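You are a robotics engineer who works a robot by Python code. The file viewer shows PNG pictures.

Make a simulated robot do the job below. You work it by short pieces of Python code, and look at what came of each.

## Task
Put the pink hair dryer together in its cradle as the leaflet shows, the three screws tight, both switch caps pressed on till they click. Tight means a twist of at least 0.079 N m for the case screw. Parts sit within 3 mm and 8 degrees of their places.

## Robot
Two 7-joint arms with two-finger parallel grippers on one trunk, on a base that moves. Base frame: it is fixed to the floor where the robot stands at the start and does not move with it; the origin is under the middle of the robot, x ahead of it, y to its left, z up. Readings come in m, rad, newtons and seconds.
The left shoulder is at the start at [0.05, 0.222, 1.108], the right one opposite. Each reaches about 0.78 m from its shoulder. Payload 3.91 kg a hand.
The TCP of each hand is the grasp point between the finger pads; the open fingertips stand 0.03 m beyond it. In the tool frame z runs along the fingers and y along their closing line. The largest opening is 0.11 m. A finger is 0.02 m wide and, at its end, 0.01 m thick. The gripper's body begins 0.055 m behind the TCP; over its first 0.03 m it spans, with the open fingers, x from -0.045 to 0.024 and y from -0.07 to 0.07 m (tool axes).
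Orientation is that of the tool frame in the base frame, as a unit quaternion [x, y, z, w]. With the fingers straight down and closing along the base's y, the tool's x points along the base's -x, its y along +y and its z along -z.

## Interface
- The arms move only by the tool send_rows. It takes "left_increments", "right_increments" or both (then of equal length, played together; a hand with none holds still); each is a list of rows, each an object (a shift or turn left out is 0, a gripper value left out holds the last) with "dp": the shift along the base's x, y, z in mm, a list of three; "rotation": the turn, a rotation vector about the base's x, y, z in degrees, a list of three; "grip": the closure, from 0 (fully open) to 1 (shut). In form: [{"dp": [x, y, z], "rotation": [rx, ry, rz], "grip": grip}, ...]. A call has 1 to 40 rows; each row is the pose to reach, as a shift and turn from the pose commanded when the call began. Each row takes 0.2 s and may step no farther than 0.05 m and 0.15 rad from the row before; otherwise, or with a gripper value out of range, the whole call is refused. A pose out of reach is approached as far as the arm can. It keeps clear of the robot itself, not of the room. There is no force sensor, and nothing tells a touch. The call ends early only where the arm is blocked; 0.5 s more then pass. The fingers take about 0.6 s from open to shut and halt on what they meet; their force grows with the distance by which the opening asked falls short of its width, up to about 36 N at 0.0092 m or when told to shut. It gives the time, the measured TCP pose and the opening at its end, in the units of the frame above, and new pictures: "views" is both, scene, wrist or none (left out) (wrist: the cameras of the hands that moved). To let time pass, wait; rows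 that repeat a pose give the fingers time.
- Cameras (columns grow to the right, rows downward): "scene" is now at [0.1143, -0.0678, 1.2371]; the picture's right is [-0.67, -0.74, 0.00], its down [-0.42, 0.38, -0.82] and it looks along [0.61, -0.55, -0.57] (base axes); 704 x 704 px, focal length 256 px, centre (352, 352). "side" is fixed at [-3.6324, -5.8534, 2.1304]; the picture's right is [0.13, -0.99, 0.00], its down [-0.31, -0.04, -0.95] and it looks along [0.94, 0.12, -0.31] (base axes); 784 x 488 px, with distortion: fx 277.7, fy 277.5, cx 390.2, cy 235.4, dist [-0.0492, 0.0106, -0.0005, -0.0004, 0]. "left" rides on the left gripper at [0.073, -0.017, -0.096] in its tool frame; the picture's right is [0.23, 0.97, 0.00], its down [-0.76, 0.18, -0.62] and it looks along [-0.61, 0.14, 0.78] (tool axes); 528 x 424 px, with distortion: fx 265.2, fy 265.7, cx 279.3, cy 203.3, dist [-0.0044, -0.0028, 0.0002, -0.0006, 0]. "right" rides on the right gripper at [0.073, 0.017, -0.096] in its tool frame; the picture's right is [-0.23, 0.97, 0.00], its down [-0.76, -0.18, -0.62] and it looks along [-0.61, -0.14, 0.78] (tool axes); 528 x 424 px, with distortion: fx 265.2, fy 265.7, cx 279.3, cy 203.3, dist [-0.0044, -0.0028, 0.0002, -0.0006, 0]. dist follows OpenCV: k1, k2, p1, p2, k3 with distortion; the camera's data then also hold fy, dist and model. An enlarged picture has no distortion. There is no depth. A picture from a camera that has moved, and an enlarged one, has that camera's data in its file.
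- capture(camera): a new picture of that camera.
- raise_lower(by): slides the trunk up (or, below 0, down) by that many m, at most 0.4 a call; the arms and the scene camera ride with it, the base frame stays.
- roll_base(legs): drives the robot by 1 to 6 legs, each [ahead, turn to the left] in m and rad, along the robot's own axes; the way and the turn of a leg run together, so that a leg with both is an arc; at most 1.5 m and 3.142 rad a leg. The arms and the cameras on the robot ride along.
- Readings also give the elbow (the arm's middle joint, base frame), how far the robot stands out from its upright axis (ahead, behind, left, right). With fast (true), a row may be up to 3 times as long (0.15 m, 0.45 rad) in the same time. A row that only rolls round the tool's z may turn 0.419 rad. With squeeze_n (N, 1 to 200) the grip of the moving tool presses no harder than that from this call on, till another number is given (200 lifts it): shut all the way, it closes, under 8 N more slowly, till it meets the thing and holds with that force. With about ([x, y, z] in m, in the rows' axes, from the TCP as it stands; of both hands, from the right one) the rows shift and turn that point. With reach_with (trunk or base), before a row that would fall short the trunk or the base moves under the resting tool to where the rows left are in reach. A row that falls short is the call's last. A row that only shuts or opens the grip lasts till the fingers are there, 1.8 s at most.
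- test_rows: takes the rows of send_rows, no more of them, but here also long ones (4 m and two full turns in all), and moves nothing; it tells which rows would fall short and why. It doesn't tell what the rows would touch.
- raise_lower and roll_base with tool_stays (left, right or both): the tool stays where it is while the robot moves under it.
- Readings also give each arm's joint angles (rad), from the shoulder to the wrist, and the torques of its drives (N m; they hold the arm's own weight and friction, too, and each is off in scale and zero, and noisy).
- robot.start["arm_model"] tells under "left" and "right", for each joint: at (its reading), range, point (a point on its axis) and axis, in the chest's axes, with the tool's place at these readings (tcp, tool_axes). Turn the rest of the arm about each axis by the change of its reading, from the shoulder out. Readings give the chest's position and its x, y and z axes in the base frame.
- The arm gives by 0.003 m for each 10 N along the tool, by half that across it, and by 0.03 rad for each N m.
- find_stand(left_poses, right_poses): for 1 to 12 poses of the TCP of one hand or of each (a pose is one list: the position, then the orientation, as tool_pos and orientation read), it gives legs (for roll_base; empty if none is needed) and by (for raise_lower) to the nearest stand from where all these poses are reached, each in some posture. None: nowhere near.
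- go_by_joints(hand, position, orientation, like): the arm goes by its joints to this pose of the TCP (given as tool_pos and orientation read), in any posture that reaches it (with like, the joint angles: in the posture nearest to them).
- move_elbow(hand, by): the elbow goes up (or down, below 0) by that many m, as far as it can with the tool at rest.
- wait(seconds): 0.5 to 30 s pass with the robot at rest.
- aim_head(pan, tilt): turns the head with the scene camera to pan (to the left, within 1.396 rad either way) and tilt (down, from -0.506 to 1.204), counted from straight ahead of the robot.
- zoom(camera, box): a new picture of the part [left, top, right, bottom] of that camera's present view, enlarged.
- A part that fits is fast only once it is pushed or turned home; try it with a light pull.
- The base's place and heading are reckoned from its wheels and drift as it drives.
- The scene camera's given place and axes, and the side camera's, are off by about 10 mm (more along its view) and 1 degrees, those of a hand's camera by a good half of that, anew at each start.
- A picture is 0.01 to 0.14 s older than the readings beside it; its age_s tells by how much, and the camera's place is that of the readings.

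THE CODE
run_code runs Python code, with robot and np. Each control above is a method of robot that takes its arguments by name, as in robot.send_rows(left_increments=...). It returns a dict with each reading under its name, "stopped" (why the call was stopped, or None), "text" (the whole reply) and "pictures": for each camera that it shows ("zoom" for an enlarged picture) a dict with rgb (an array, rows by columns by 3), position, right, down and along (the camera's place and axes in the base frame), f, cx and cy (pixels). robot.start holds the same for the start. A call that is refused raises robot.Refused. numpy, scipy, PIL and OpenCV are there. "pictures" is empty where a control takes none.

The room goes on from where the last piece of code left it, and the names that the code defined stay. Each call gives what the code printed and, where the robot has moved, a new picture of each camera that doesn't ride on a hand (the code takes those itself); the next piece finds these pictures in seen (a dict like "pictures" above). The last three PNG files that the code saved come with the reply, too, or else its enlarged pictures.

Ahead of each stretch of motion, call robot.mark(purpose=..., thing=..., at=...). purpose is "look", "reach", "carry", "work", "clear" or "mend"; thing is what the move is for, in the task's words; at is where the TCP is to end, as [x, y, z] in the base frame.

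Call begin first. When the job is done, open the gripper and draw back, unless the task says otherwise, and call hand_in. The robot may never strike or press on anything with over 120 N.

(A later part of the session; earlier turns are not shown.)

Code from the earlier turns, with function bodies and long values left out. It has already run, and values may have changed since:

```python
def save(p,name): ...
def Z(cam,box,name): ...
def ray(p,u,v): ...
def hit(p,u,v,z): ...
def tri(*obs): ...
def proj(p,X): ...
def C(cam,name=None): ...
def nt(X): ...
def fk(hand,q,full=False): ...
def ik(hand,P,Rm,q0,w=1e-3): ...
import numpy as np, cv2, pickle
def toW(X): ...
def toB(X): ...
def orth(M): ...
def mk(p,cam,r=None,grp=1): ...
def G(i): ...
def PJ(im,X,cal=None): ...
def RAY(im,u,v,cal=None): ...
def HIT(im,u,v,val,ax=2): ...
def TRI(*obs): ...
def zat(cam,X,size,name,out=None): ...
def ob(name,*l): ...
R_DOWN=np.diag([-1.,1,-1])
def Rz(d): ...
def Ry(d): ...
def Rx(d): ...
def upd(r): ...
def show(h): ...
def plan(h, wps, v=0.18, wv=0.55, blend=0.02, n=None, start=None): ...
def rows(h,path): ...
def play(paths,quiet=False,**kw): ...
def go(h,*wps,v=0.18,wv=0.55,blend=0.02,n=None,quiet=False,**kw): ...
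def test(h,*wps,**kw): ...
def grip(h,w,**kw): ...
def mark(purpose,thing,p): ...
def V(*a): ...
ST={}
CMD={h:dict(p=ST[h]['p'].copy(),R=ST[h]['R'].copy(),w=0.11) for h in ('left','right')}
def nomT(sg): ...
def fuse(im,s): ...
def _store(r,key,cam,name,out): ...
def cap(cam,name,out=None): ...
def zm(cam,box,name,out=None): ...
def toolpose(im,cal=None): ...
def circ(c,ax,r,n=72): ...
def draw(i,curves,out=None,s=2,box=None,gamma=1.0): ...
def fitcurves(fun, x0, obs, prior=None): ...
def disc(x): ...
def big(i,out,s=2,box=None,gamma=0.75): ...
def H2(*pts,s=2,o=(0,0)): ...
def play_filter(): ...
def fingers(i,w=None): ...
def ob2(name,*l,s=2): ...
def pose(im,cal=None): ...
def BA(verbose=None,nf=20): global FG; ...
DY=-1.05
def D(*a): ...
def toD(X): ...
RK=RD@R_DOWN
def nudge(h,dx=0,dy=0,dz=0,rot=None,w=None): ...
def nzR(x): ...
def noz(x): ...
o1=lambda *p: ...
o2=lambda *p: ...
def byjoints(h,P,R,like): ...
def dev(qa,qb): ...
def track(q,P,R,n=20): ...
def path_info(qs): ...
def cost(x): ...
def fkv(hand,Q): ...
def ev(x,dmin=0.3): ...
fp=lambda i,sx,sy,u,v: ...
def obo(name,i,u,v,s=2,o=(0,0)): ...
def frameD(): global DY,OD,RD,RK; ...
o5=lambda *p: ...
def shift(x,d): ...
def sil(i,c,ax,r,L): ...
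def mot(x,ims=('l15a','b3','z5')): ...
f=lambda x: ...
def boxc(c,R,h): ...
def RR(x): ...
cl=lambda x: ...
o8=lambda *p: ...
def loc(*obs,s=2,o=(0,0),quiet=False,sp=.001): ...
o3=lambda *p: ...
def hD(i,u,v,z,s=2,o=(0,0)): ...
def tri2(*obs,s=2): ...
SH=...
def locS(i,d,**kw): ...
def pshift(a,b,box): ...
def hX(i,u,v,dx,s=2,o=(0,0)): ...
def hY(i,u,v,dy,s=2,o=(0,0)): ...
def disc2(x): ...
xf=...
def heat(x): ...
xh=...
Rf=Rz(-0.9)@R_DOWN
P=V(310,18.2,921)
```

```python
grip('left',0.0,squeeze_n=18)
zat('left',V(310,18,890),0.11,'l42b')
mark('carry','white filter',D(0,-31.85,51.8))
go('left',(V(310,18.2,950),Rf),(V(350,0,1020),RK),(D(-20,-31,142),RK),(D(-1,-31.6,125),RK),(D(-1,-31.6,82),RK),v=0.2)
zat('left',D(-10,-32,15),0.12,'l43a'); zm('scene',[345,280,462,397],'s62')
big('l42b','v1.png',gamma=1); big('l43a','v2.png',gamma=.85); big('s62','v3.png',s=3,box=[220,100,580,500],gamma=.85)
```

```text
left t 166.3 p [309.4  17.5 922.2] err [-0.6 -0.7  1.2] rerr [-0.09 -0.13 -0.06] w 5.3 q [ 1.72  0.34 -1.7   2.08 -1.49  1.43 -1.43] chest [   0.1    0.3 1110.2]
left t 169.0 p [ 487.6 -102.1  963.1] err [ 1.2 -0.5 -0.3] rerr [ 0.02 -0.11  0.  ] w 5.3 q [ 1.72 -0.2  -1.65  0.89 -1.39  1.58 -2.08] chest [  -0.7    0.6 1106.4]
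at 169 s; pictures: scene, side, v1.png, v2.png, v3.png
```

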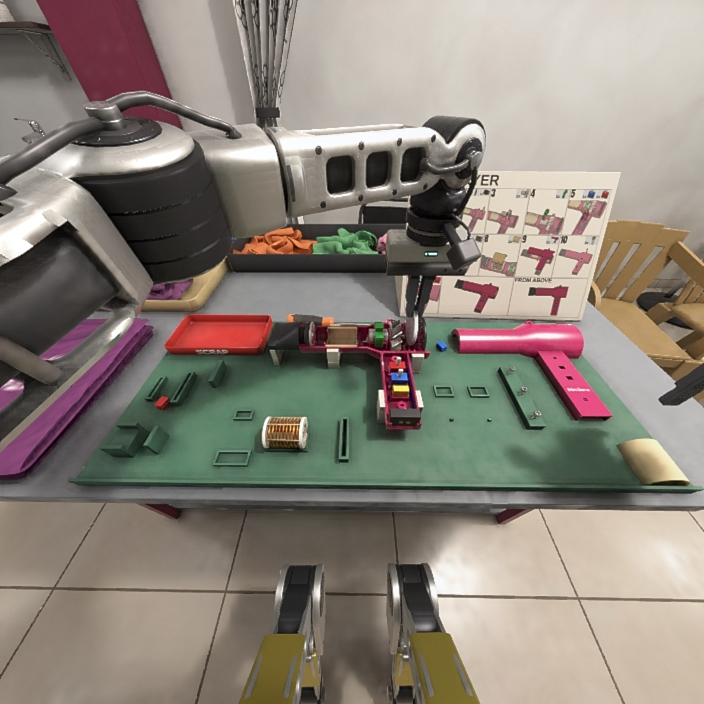

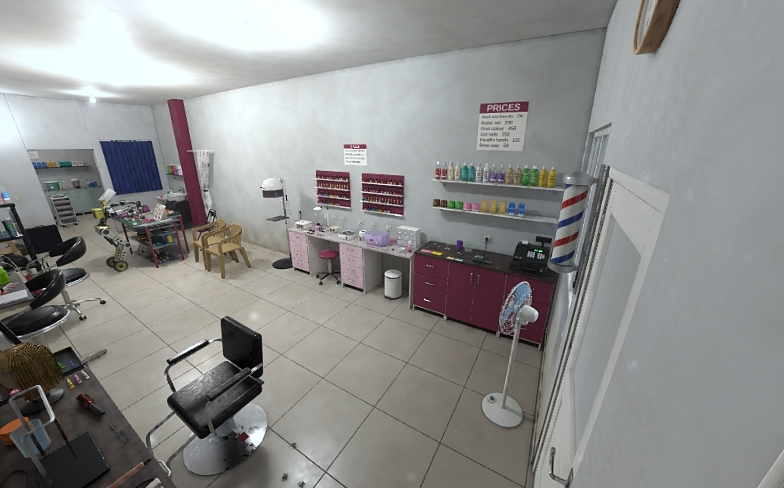

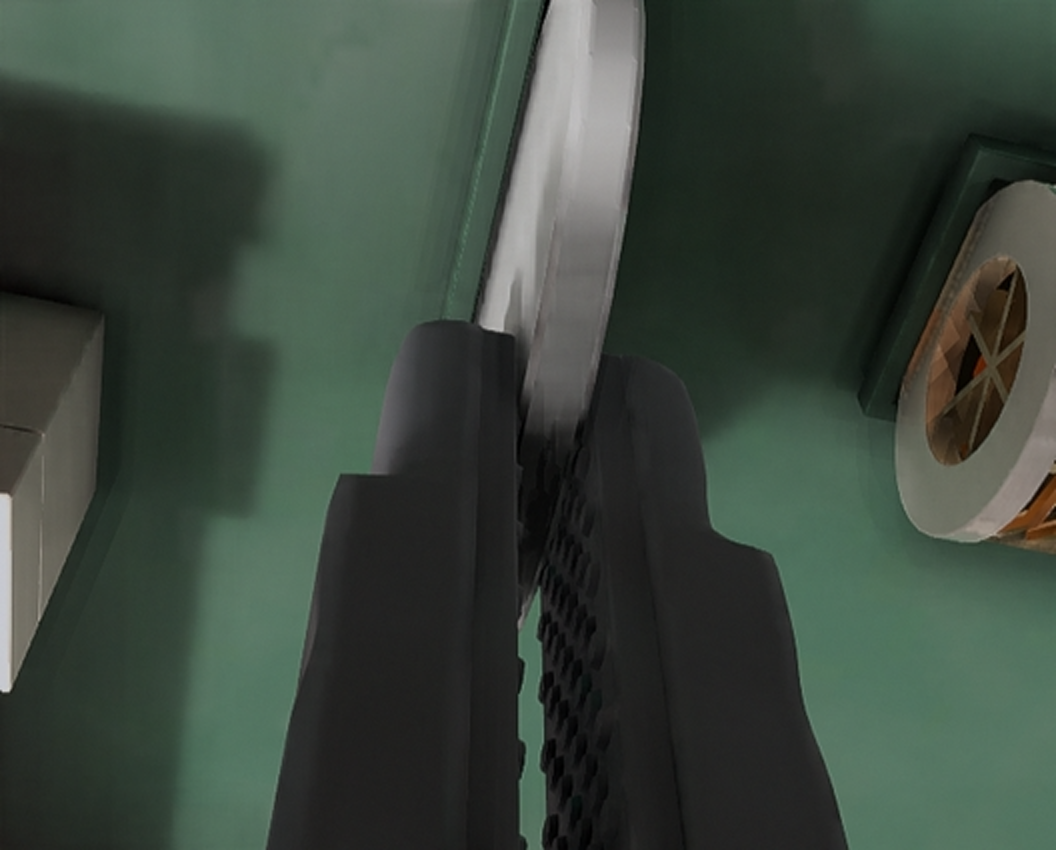

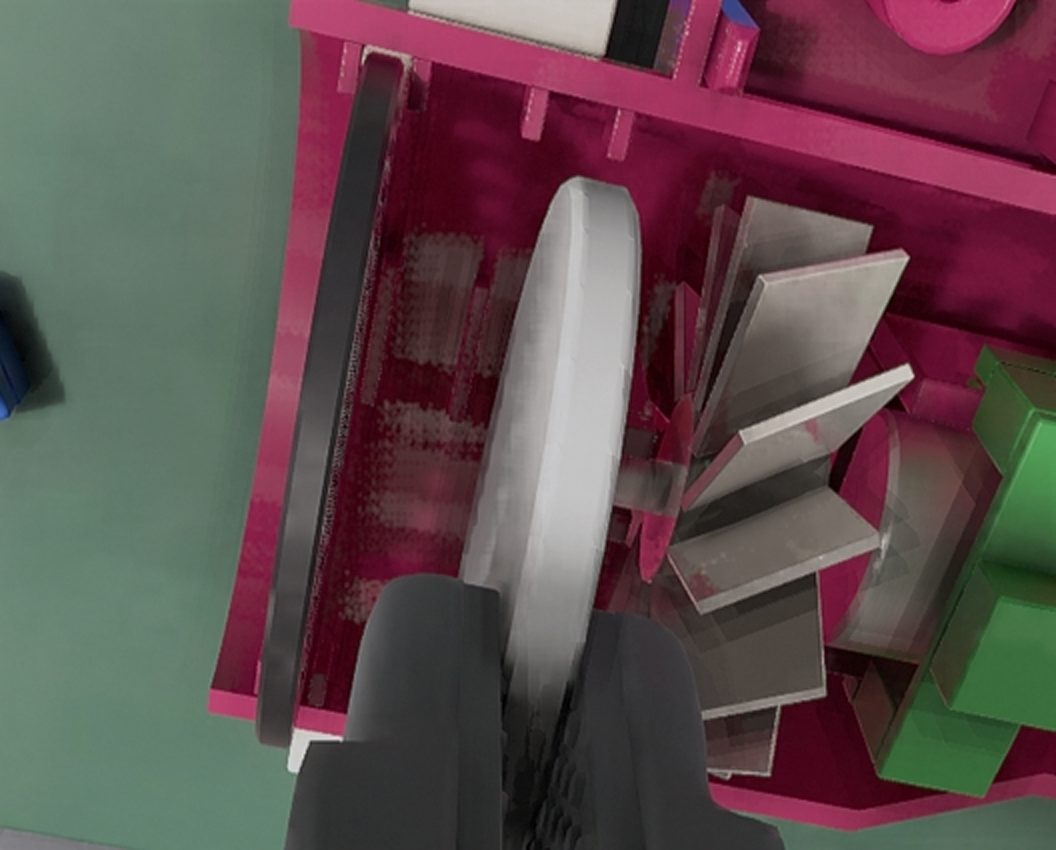

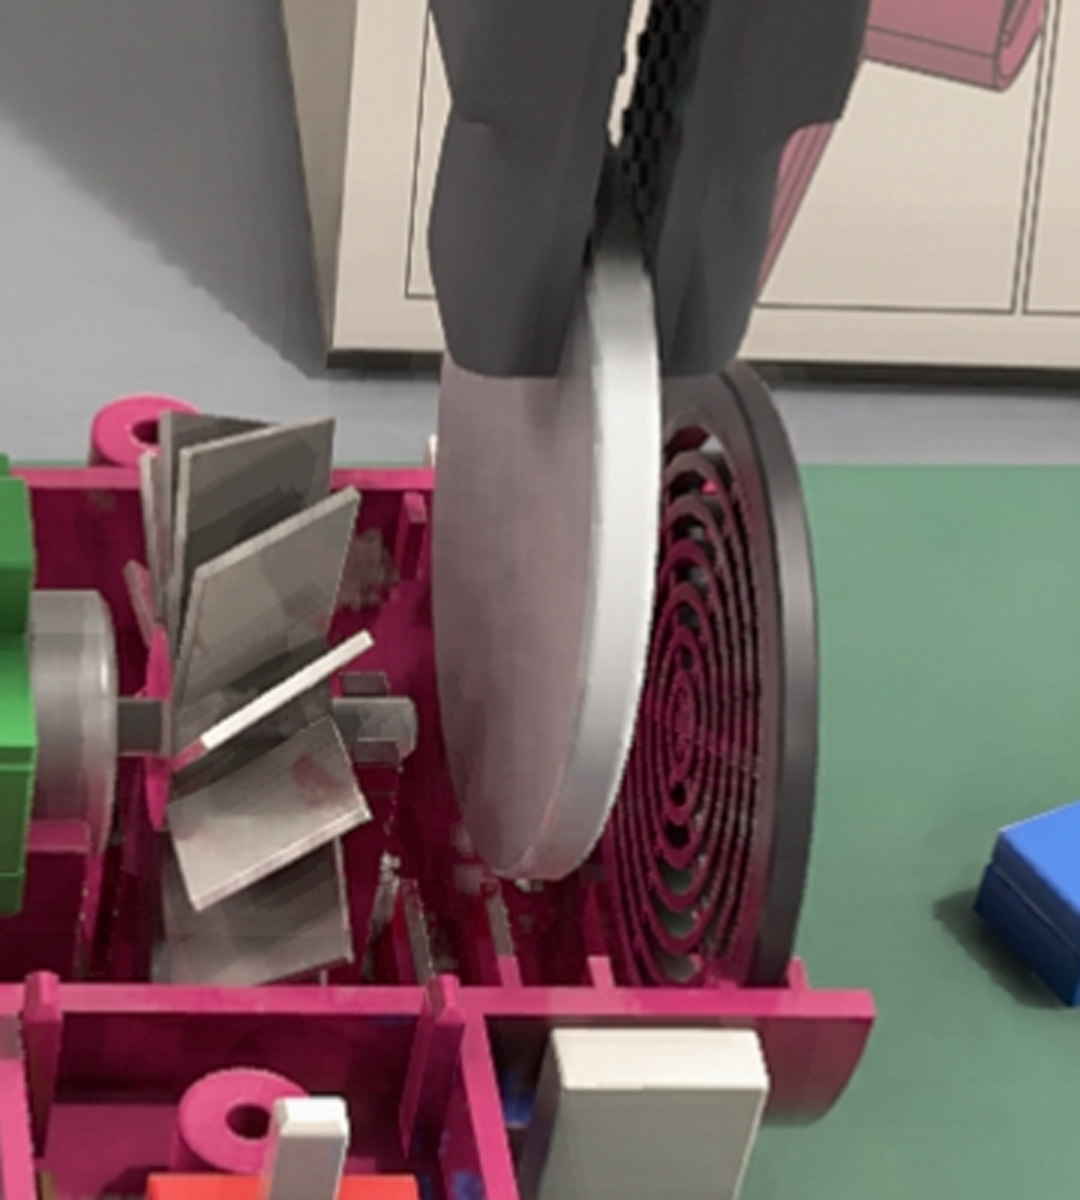

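```python
SH.update(rn_i=(-38,-61.8,0),rn_o=(-41,-61.8,0),rf_i=(38,-61.8,0),rf_o=(41,-61.8,0),ear=(47.7,0,0))
locS('l43a',dict(rn_i=(289,25),rf_i=(209,686),rf_o=(209,712)))
oo=(220,100)
locS('s62',dict(rn_o=(874,1018),rn_i=(868,991),boss1=(251,1120)),s=3,o=oo)
for u,v in [(549,91),(540,141),(531,87),(521,137),(617,106),(608,157),(635,110),(626,161)]: print('l',hD('l43a',u,v,-1).round(1))
for u,v in [(497,957),(515,957),(405,495),(424,495),(586,957),(608,957),(787,958),(803,958)]: print('s',hD('s62',u,v,-1,3,oo).round(1))
for u,v in [(707,361),(722,361),(763,361),(777,361)]: print('s61',hD('s61',u,v,-1).round(1))
xf=fitcurves(disc2,np.r_[D(0,-31.8,30)*1e3,37.4,6.5,DY,0],[('l43a',1,H2((638,215),(637,300),(622,430),(598,580))),('l43a',0,H2((545,225),(515,310),(490,430),(468,560))),('l43a',4,H2((602,181))),('l43a',2,H2((583,230),(565,380),(541,530))),
 ('s62',1,o3((440,400),(432,550),(442,720),(470,825))),('s62',0,o3((660,380),(658,550),(640,720),(612,820))),('s62',4,o3((535,879))),('s62',3,o3((603,450),(600,600),(577,750)))],prior=[5,5,5,.3,.3,1,1])
print(xf.round(2),toD(V(*xf[:3])).round(2))
draw('l43a',disc2(xf)[:4],'v1.png',s=3,box=[200,20,400,380]); draw('s62',disc2(xf)[:4],'v2.png',s=4,box=[330,150,480,450])
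```

```text
adj [ 0.01 -0.01  0.01] [ 0.73  0.76 -0.27] res [-0.1  0.3  0.6  1.3 -0.4 -1.5]
tool in D [  0.77 -30.77  82.12] cmd [ -1.  -31.6  82. ]
adj [-0. -0.  0.] [0.52 0.51 0.19] res [-0.3 -1.5 -0.3  0.   0.4  1.3]
l [-37.7 -35.5  -1. ]
l [-33.1 -35.3  -1. ]
l [-37.7 -37.3  -1. ]
l [-33.  -37.3  -1. ]
l [-37.9 -28.4  -1. ]
l [-33.1 -28.1  -1. ]
l [-37.9 -26.5  -1. ]
l [-33.1 -26.2  -1. ]
s [-32.6 -26.7  -1. ]
s [-32.6 -28.5  -1. ]
s [ 38.5 -26.8  -1. ]
s [ 38.5 -28.8  -1. ]
s [-32.5 -35.5  -1. ]
s [-32.5 -37.6  -1. ]
s [-32.5 -55.2  -1. ]
s [-32.5 -56.8  -1. ]
s61 [ 37.7 -27.   -1. ]
s61 [ 37.7 -29.5  -1. ]
s61 [ 37.7 -36.2  -1. ]
s61 [ 37.7 -38.5  -1. ]
res [ 0.2 -0.6 -0.6  0.4 -1.7  1.  -0.4 -2.3  0.   0.3 -0.5 -0.2  0.7  0.3  0.2  1.5  0.1  0.4 -0.7 -1.1 -0.3  1.6  0.4  0.6  0.1  0.2 -0.1 -1.3 -1.1  0.4  0.4]
sd [0.39 0.1  0.34 0.34 0.1  0.23 0.14]
[ 487.97 -100.71  910.65   37.01    6.18   -0.78    0.42] [  0.5  -30.71  29.25]
at 169 s; pictures: v1.png, v2.png
```

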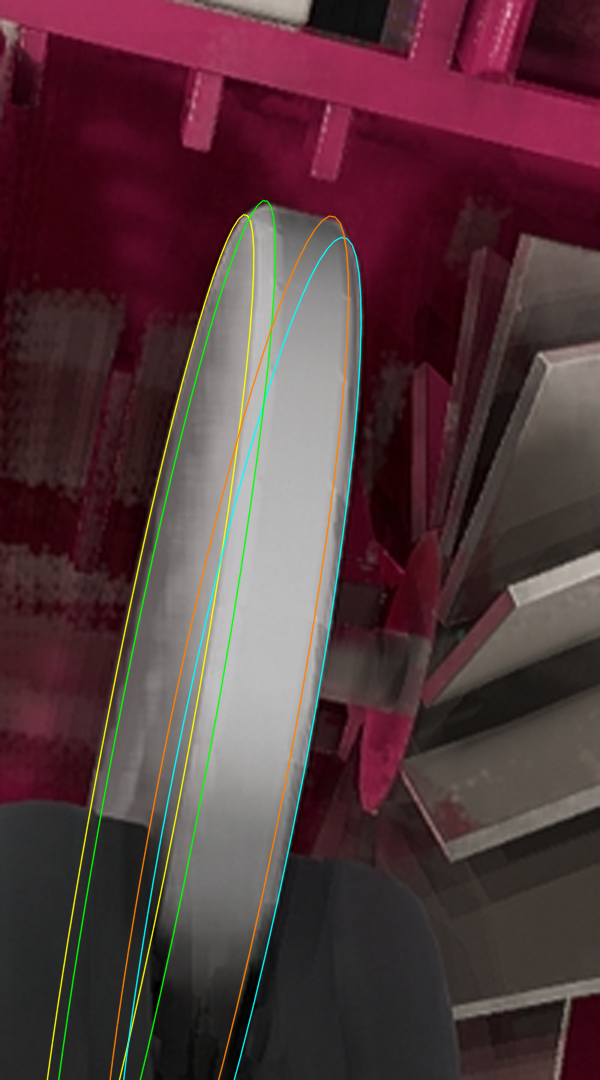

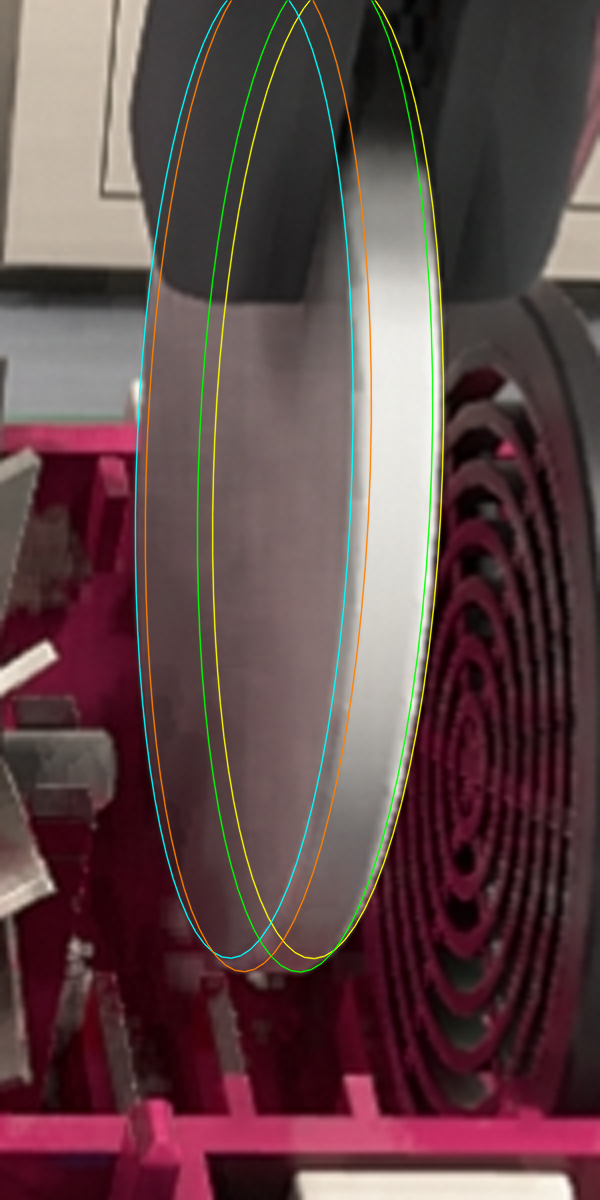

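```python
n1=nudge('left',dx=-0.3,dy=-1.1,dz=-7,rot=[0,0,-0.45]); n2=nudge('left',dx=-0.3,dy=-1.1,dz=-24,rot=[0,0,-0.45])
go('left',n1,n2,v=0.02,blend=0.002); print(ST['left']['tq'])
zat('left',D(-10,-32,5),0.12,'l44a'); zm('scene',[345,280,462,397],'s63')
big('l44a','v2.png',gamma=.85); big('s63','v3.png',s=3,box=[220,100,580,500],gamma=.85)
```

```text
left t 170.9 p [ 486.  -101.4  939.5] err [-0.1  1.3  0.1] rerr [-0.09 -0.13  0.45] w 5.3 q [ 1.68 -0.2  -1.67  0.9  -1.41  1.54 -2.07] chest [  -0.6    0.6 1106.4]
[12.88  0.96  4.01 -0.78 -0.06 -0.12 -0.04]
at 171 s; pictures: scene, side, v2.png, v3.png
```

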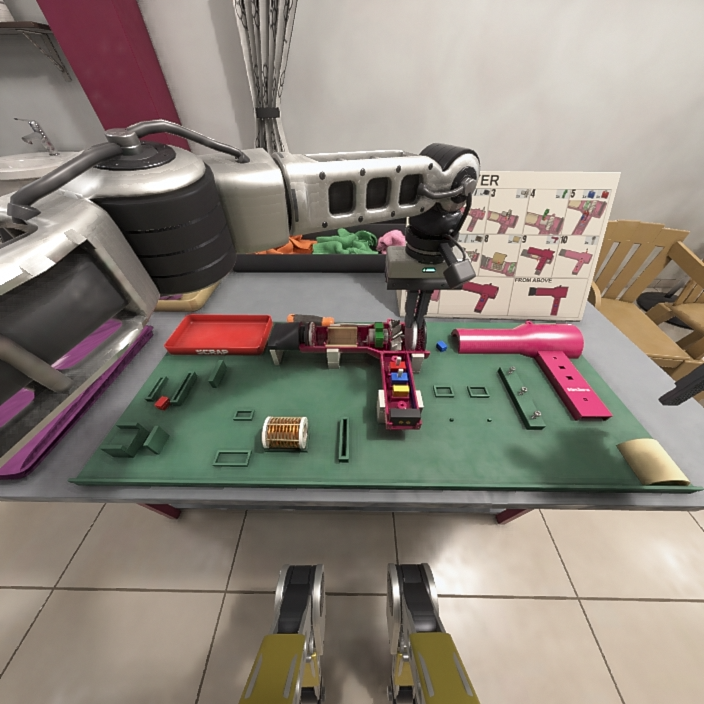

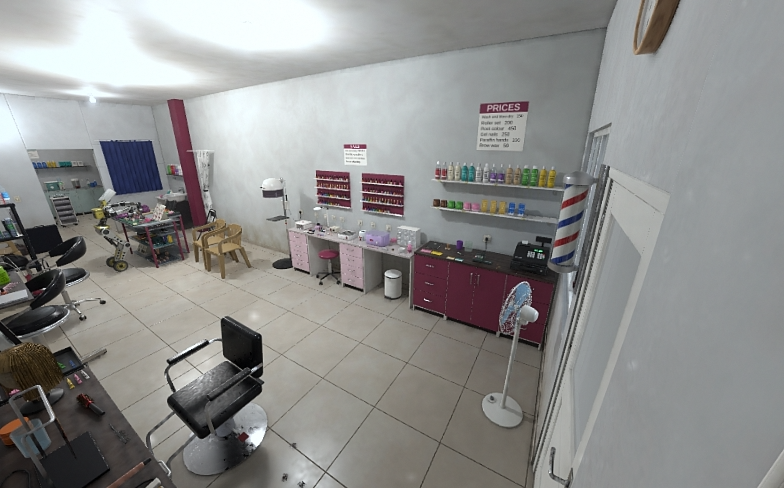

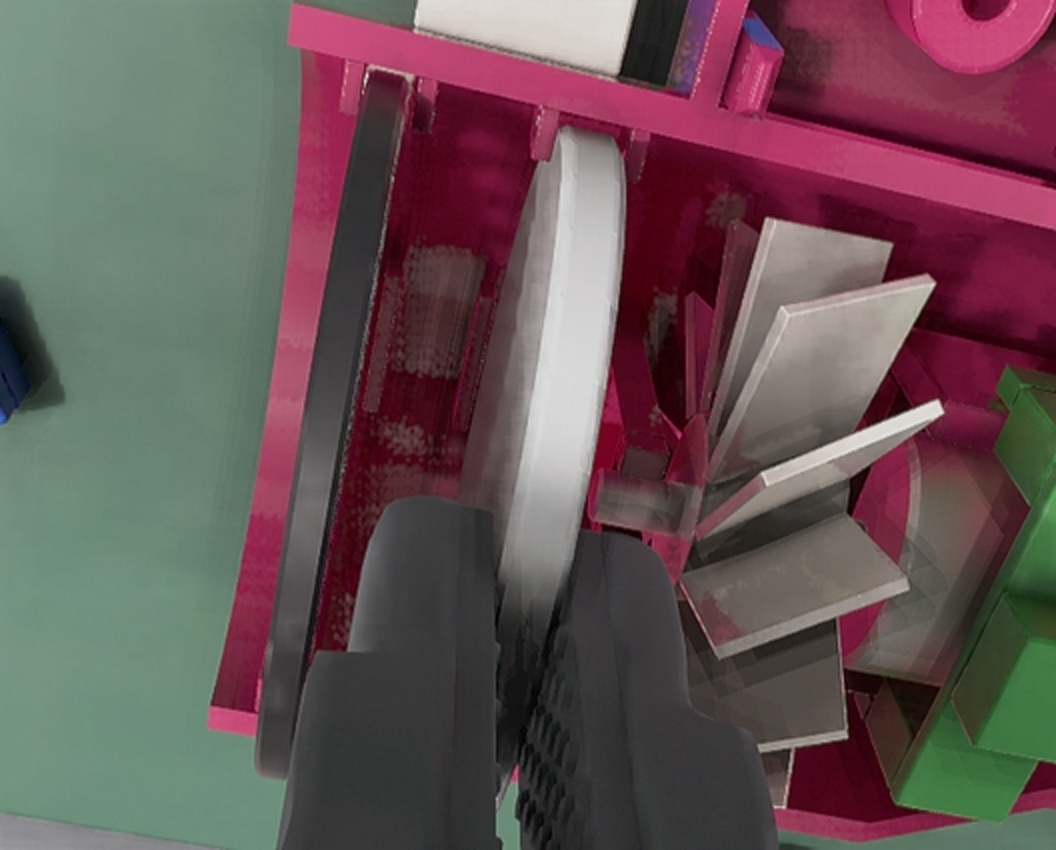

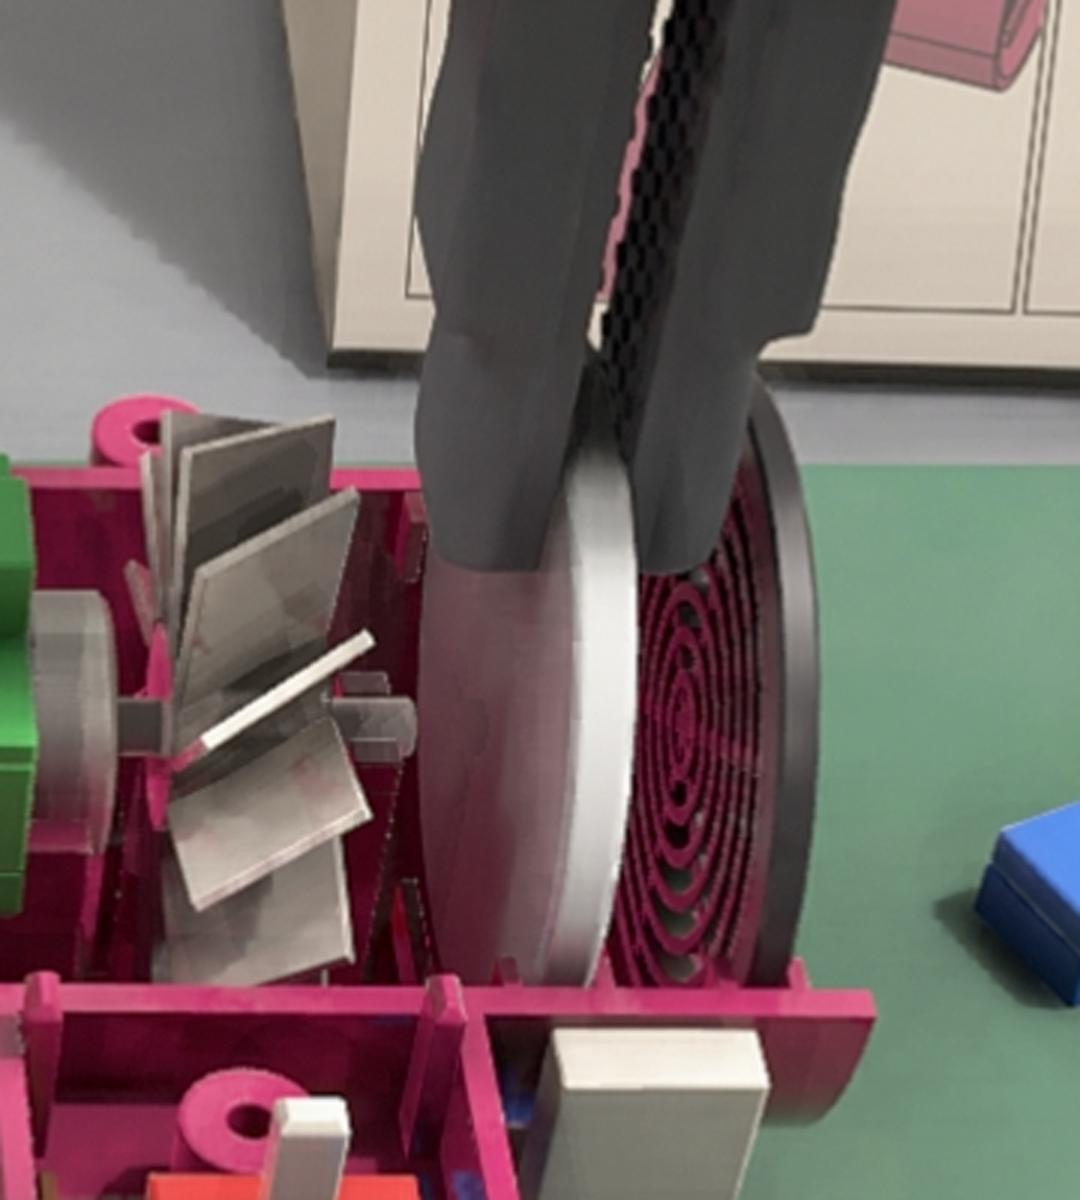

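```python
mark('work','white filter',CMD['left']['p']+V(0,0,-6))
go('left',nudge('left',dz=-11.5),v=0.014); print(ST['left']['tq'])
zm('scene',[345,280,462,397],'s64')
go('left',nudge('left',dz=8.6),v=0.013); print(ST['left']['tq'])
zm('scene',[345,280,462,397],'s65')
print('finger',pshift('s64','s65',[360,270,410,320]),'shell',pshift('s64','s65',[470,415,520,450]),'fan',pshift('s64','s65',[280,260,340,400]))
big('s64','v2.png',s=3,box=[220,100,580,500],gamma=.85);big('s65','v3.png',s=3,box=[220,100,580,500],gamma=.85)
```

```text
left t 172.5 p [ 486.  -102.9  933.4] err [-0.1 -0.2  5.5] rerr [-0.09 -0.13  0.23] w 5.3 q [ 1.66 -0.2  -1.68  0.9  -1.42  1.53 -2.07] chest [  -1.3    0.8 1106.6]
[ 7.65 -0.34  1.48 -0.76 -0.04 -0.21 -0.1 ]
left t 173.9 p [ 487.4 -102.9  936.9] err [ 1.3 -0.2  0.4] rerr [-0.13  0.09  0.34] w 5.3 q [ 1.67 -0.2  -1.67  0.91 -1.42  1.53 -2.07] chest [  -0.7    0.6 1106.4]
[13.92  0.9   4.36 -1.18  0.05  0.03 -0.11]
finger (array([ 1.88, -6.58], dtype=float32), 0.975) shell (array([ 0.26, -0.3 ], dtype=float32), 0.982) fan (array([-0.02, -0.43], dtype=float32), 0.997)
at 174 s; pictures: scene, side, v2.png, v3.png
```

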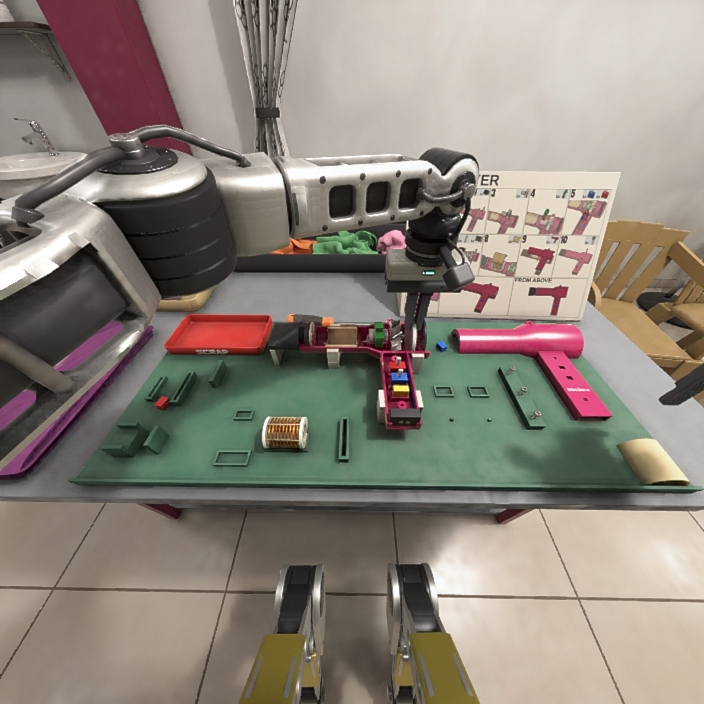

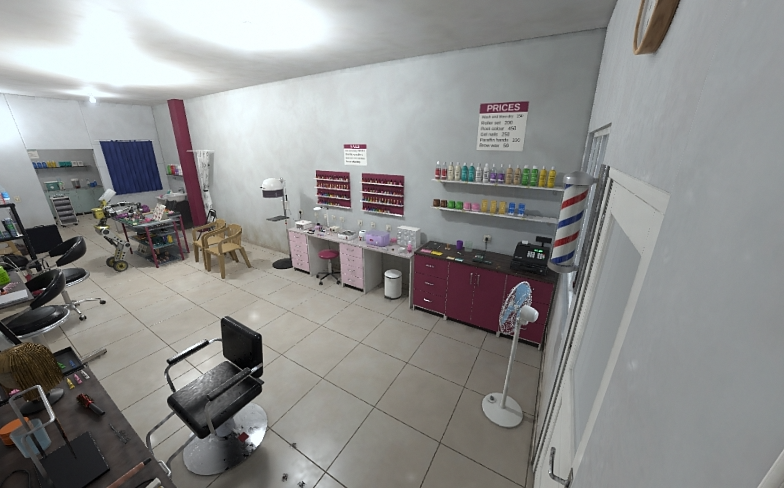

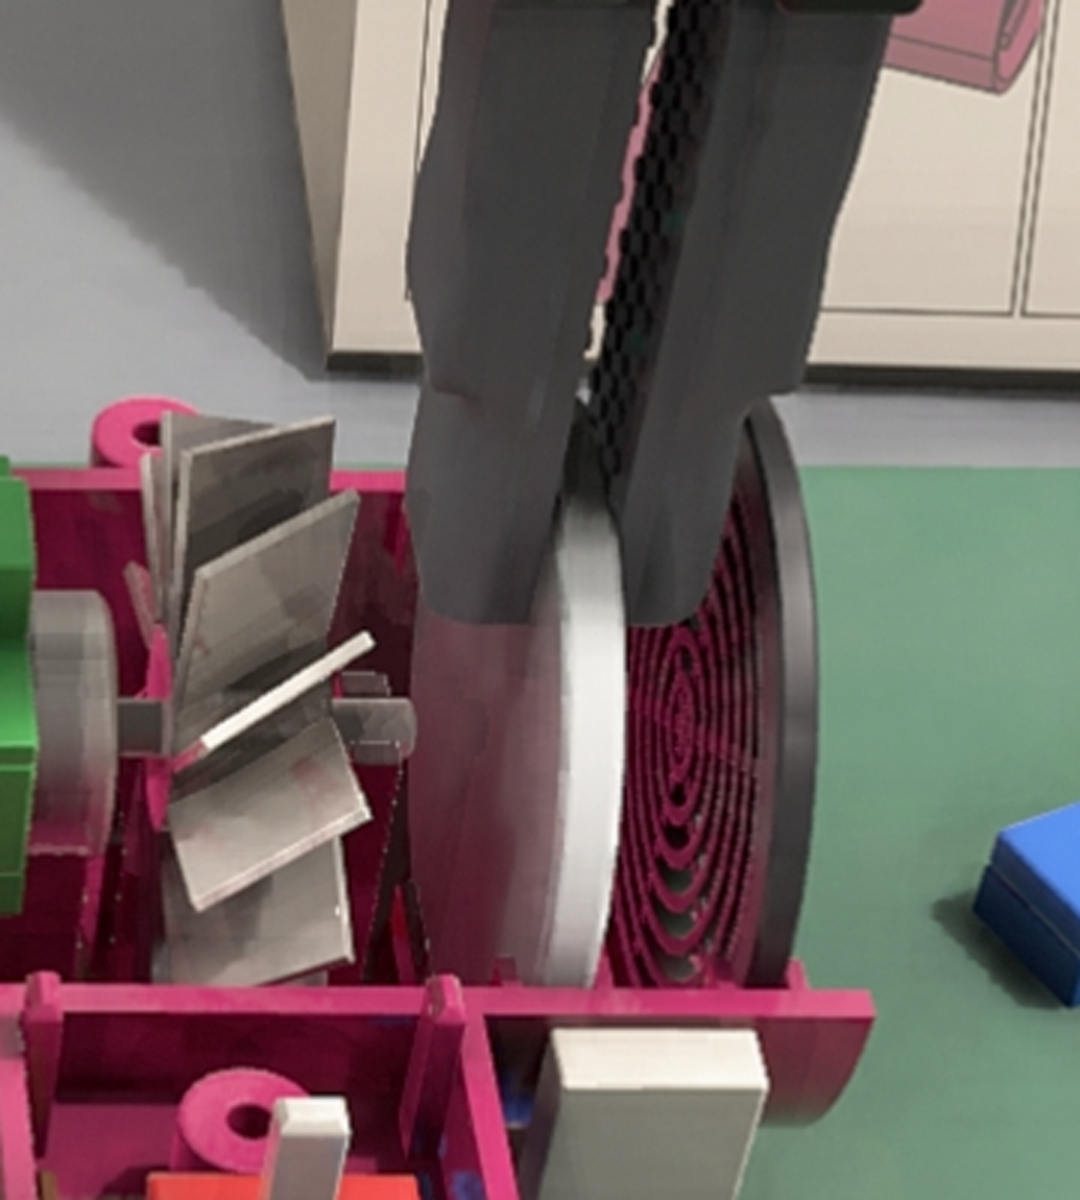

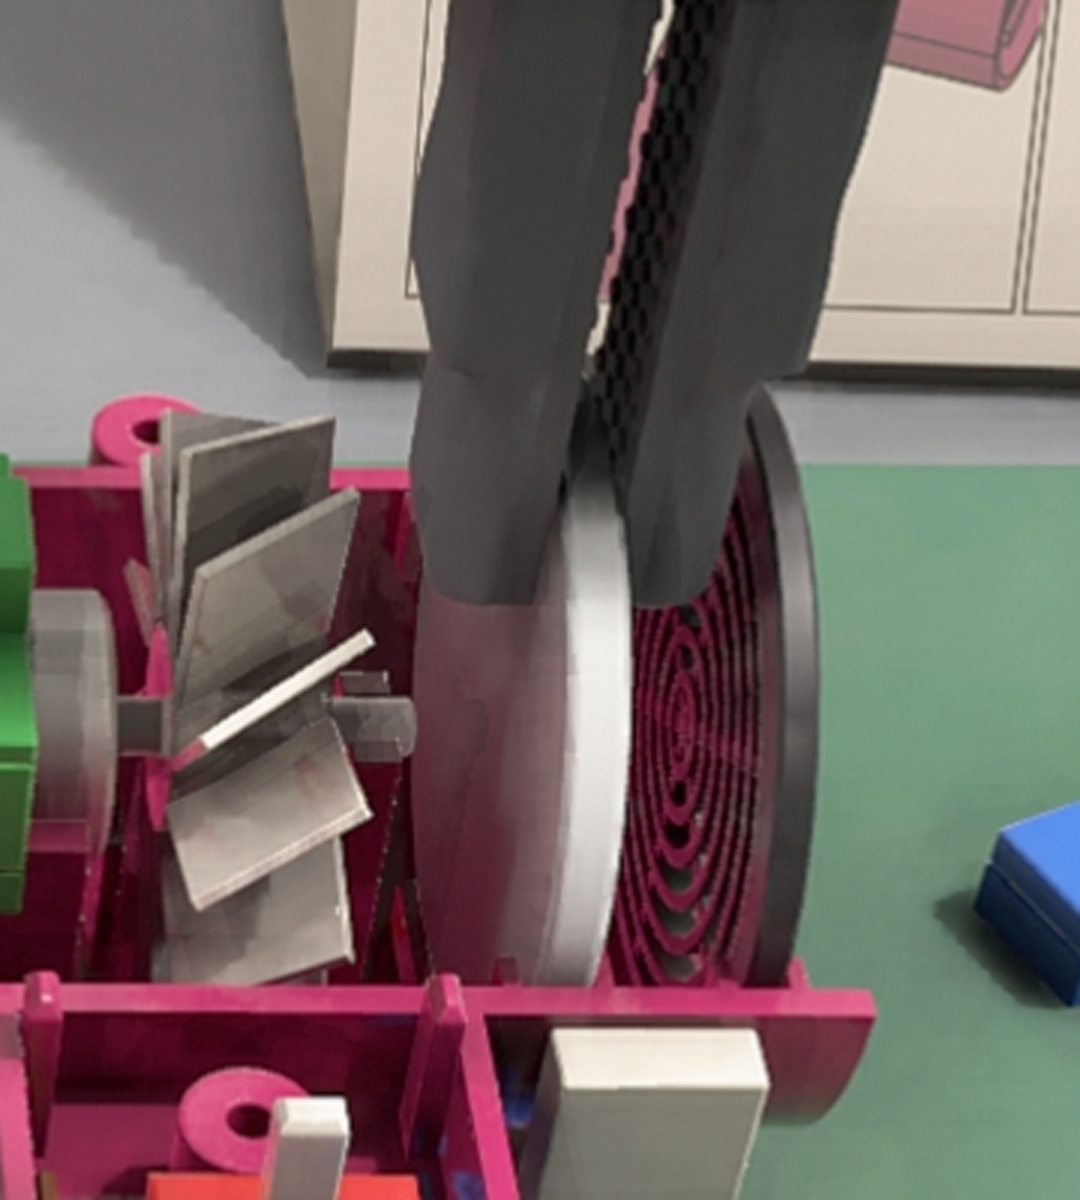

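```python
mark('carry','white filter',CMD['left']['p']+V(0,0,-3.8))
go('left',nudge('left',dz=-3.8),v=0.012)
mark('clear','white filter',D(-1,-32.5,100))
grip('left',0.011)
mark('reach','heater coil',V(312.6,102.7,890))
go('left',(D(-1.3,-32.7,78),CMD['left']['R'],0.011),(D(-20,-20,98),RK,0.03),(V(320,100,955),RK,0.068),(V(312.3,103,914),RK,0.068),v=0.2)
zat('left',V(312.6,102.7,862),0.11,'l45a'); big('l45a','v1.png',gamma=1.0)
zm('scene',[285,290,402,407],'s66'); big('s66','v2.png',s=3,box=[150,130,620,420])
zm('scene',[345,280,462,397],'s67'); big('s67','v3.png',s=3,box=[220,100,580,500],gamma=.85)
```

```text
left t 174.8 p [ 485.7 -103.2  935.2] err [-0.4 -0.6  2.5] rerr [-0.13  0.09  0.34] w 5.3 q [ 1.67 -0.2  -1.68  0.9  -1.42  1.53 -2.07] chest [  -0.8    0.5 1106.4]
left t 175.7 p [ 485.9 -103.5  933.1] err [-0.2 -0.8  0.4] rerr [ 0.11  0.02 -0.24] w 13.1 q [ 1.66 -0.2  -1.68  0.9  -1.42  1.53 -2.08] chest [  -0.7    0.6 1106.4]
left t 178.3 p [311.  101.4 911.7] err [-1.3 -1.6 -2.3] rerr [ 0.13 -0.09  0.  ] w 67.7 q [ 1.72  0.65 -1.75  2.25 -1.54  1.44 -1.57] chest [   0.5   -0.1 1108.7]
at 178 s; pictures: scene, side, v1.png, v2.png, v3.png
```

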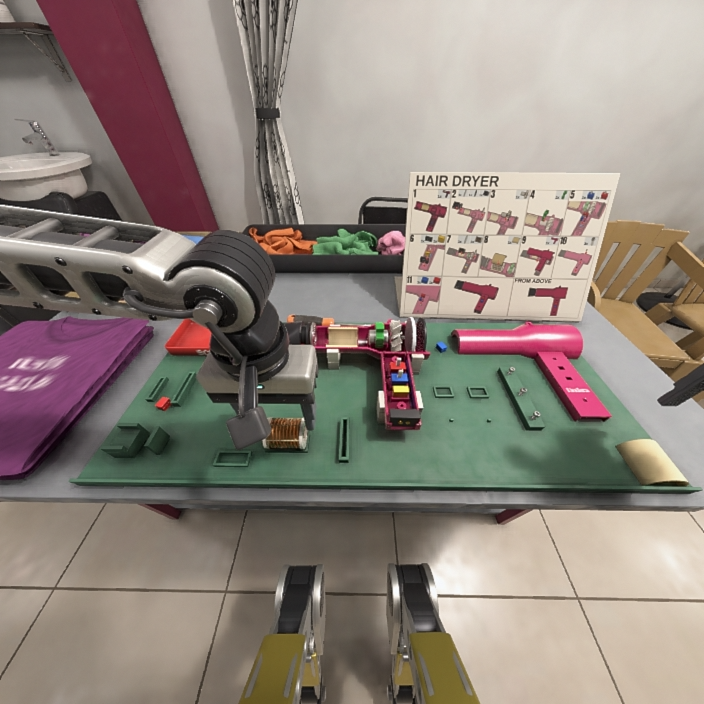

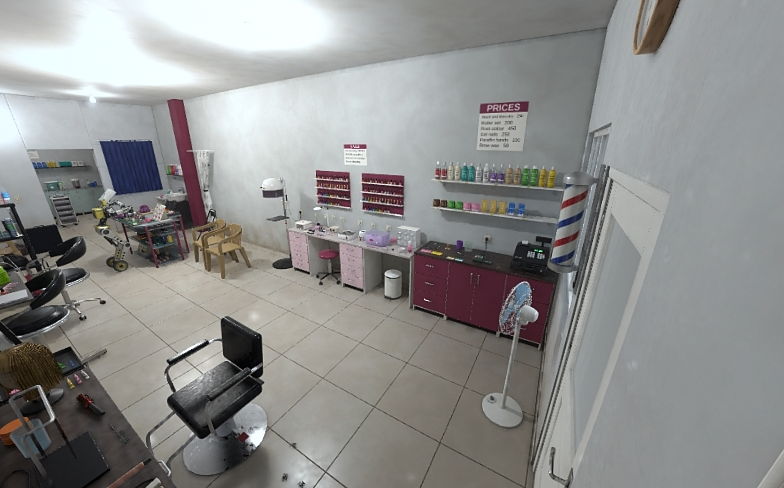

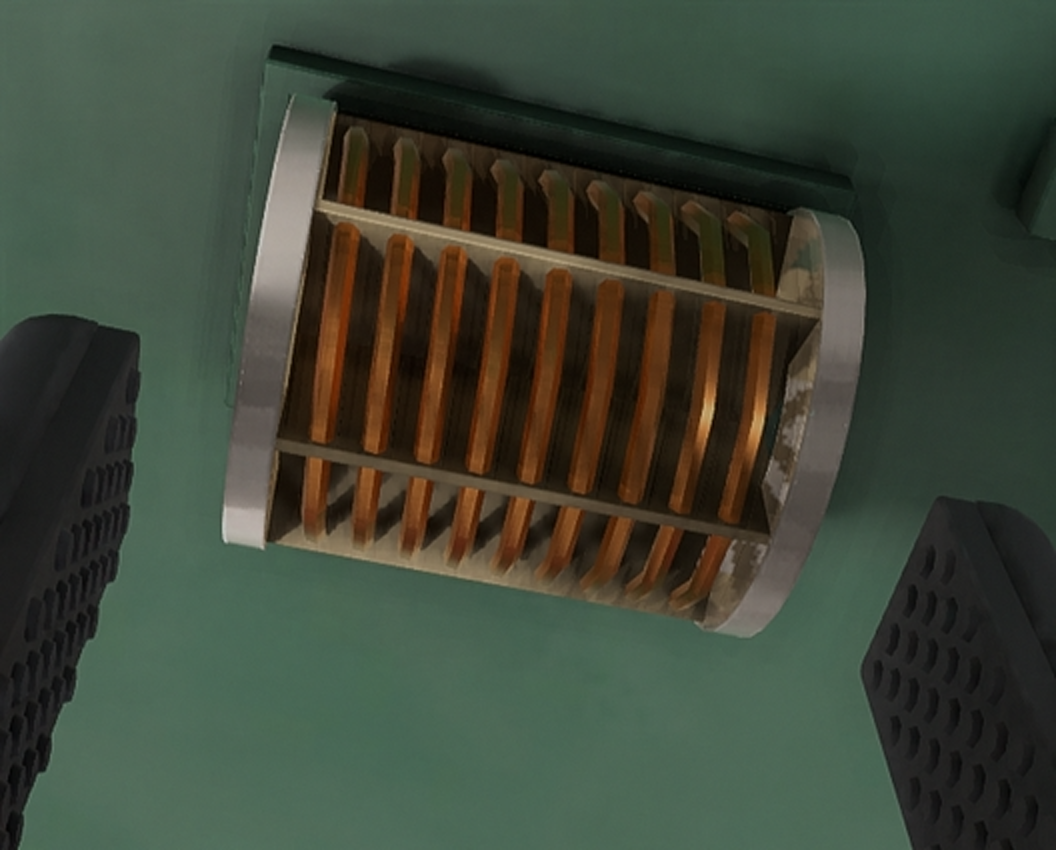

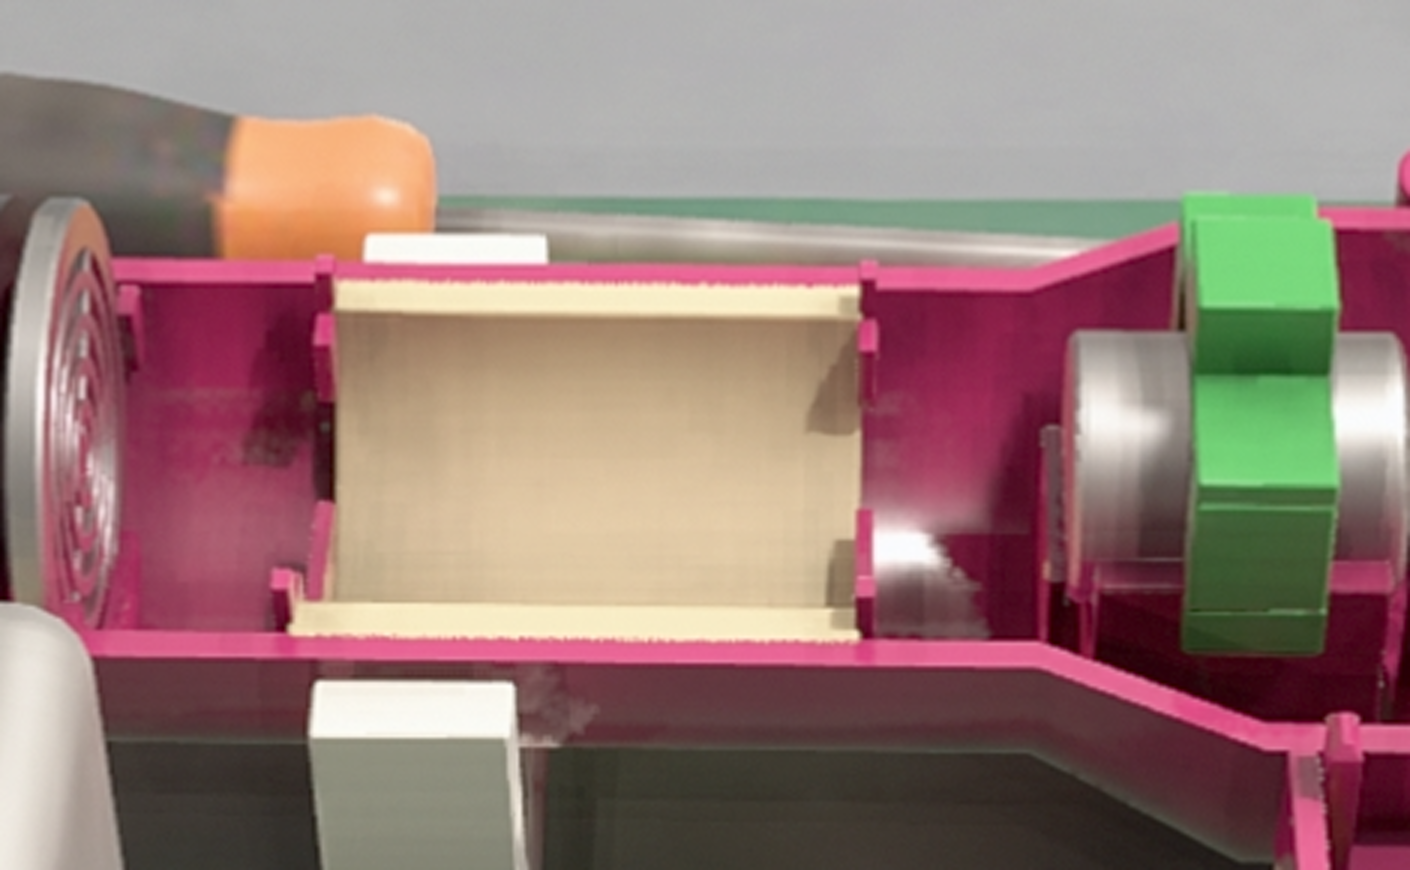

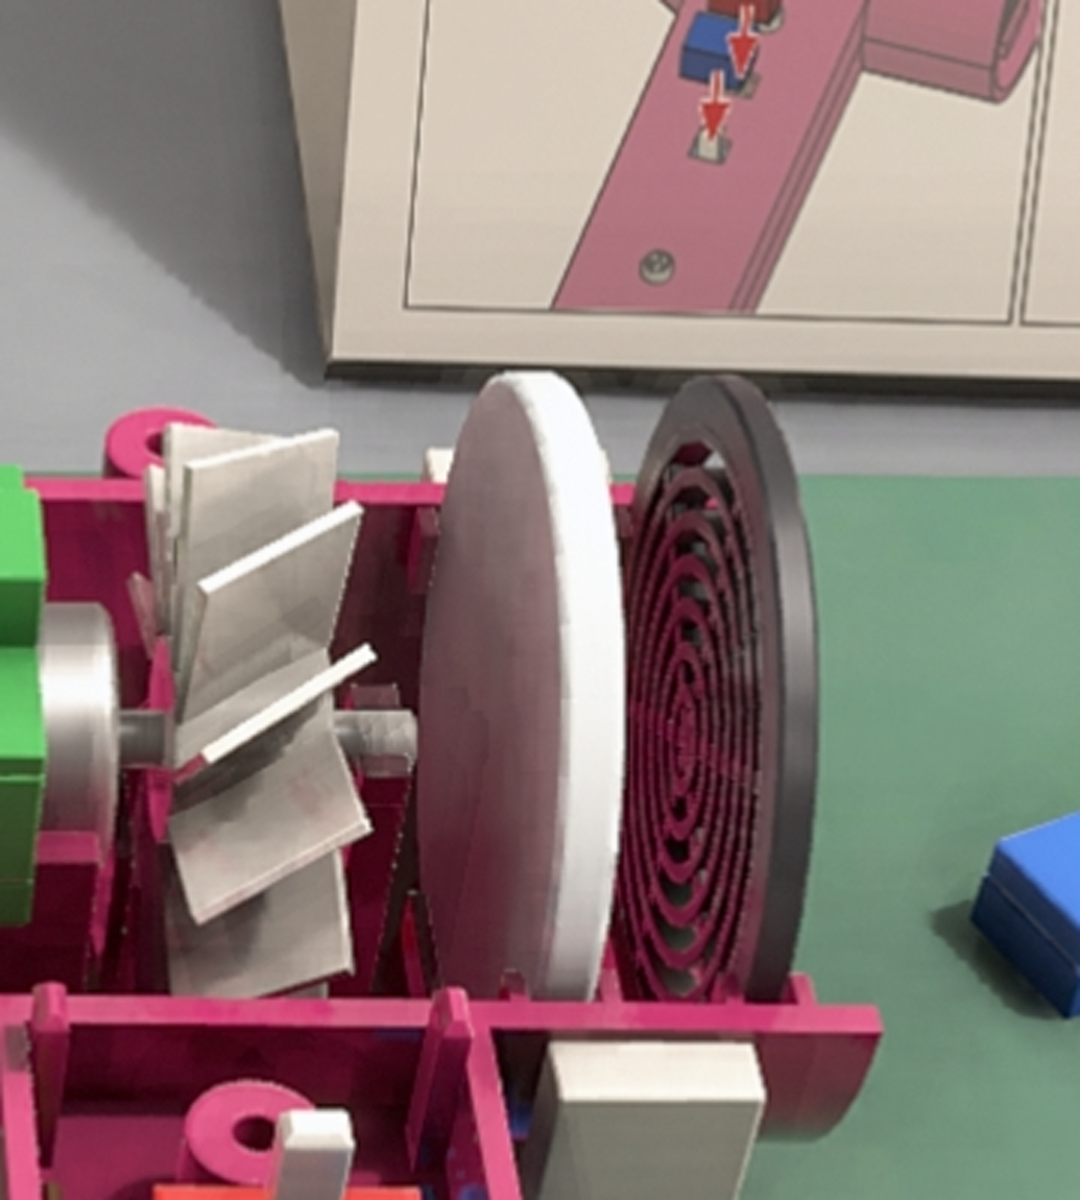

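```python
oo=(150,130)
for nm,(u,v) in dict(fo_l=(336,281),fo_r=(860,286),fi_l=(336,311),fi_r=(860,317),ni_l=(300,602),ni_r=(857,608),no_l=(290,633),no_r=(858,640),wallf_o=(600,264),walln_o=(600,661)).items(): print(nm,hD('s66',u,v,0,3,oo).round(1))
for nm,(u,v) in dict(fl=(333,345),fr=(861,352),nl=(333,503),nr=(857,510)).items(): print(nm,[hD('s66',u,v,z,3,oo).round(1).tolist() for z in (0,-3,-6)])
xh2=fitcurves(heat,xh,[('s51',0,H2((515,453),(537,520),(533,640),(505,810),(480,560),(467,700))),('s51',1,H2((470,460),(445,545),(431,660),(436,790))),('s51',2,H2((50,540),(25,680),(33,790))),('s51',3,H2((60,455),(10,545))),
 ('l45a',0,H2((286,110),(265,210),(243,340),(226,470),(222,535))),('l45a',1,H2((333,120),(316,205),(293,340),(274,450),(265,540))),('l45a',2,H2((819,230),(822,310),(805,430),(772,535),(735,605))),('l45a',3,H2((860,245),(864,320),(848,440),(815,540),(775,615),(835,216),(742,637)))],prior=[20,20,5,3,5,3,1,2])
print(xh2.round(2), toolpose('l45a')[0]*1e3)
big('l18a','v1.png'); big('l6d','v2.png')
```

```text
fo_l [ 28.1 121.2   0. ]
fo_r [27.7 64.4  0. ]
fi_l [ 23.2 120.8   0. ]
fi_r [22.6 64.4  0. ]
ni_l [-21.7 121.    0. ]
ni_r [-22.1  64.8   0. ]
no_l [-26.2 121.6   0. ]
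no_r [-26.7  64.7   0. ]
wallf_o [31.2 92.7  0. ]
walln_o [-29.9  90.4   0. ]
fl [[17.6, 120.7, 0.0], [21.1, 121.2, -3.0], [24.5, 121.7, -6.0]]
fr [[16.9, 64.3, 0.0], [20.3, 64.3, -3.0], [23.8, 64.2, -6.0]]
nl [[-7.1, 118.8, 0.0], [-3.9, 119.3, -3.0], [-0.7, 119.7, -6.0]]
nr [[-7.7, 64.8, 0.0], [-4.5, 64.8, -3.0], [-1.3, 64.7, -6.0]]
res [ 2.2  1.6 -1.  -1.8 -1.2 -0.1  1.1 -0.3  0.4 -0.3 -0.2  1.3  1.4  1.   1.3 -0.5  0.3  0.2 -0.1 -0.3  0.3  0.6  0.5 -0.8 -0.2  0.5  0.   0.6 -0.5 -2.2 -0.5
 -0.5  0.5 -0.8 -1.6  0.  -2.2 -0.1 -0.   0.   0.1 -0.1  0.1  0.3 -0. ]
sd [0.24 0.1  0.45 0.17 0.18 0.21 0.27 0.08]
[311.51 102.47 854.58  21.95  54.43  -1.02   0.16   4.13] [311.1116 102.0805 911.5894]
at 178 s; pictures: v1.png, v2.png
```

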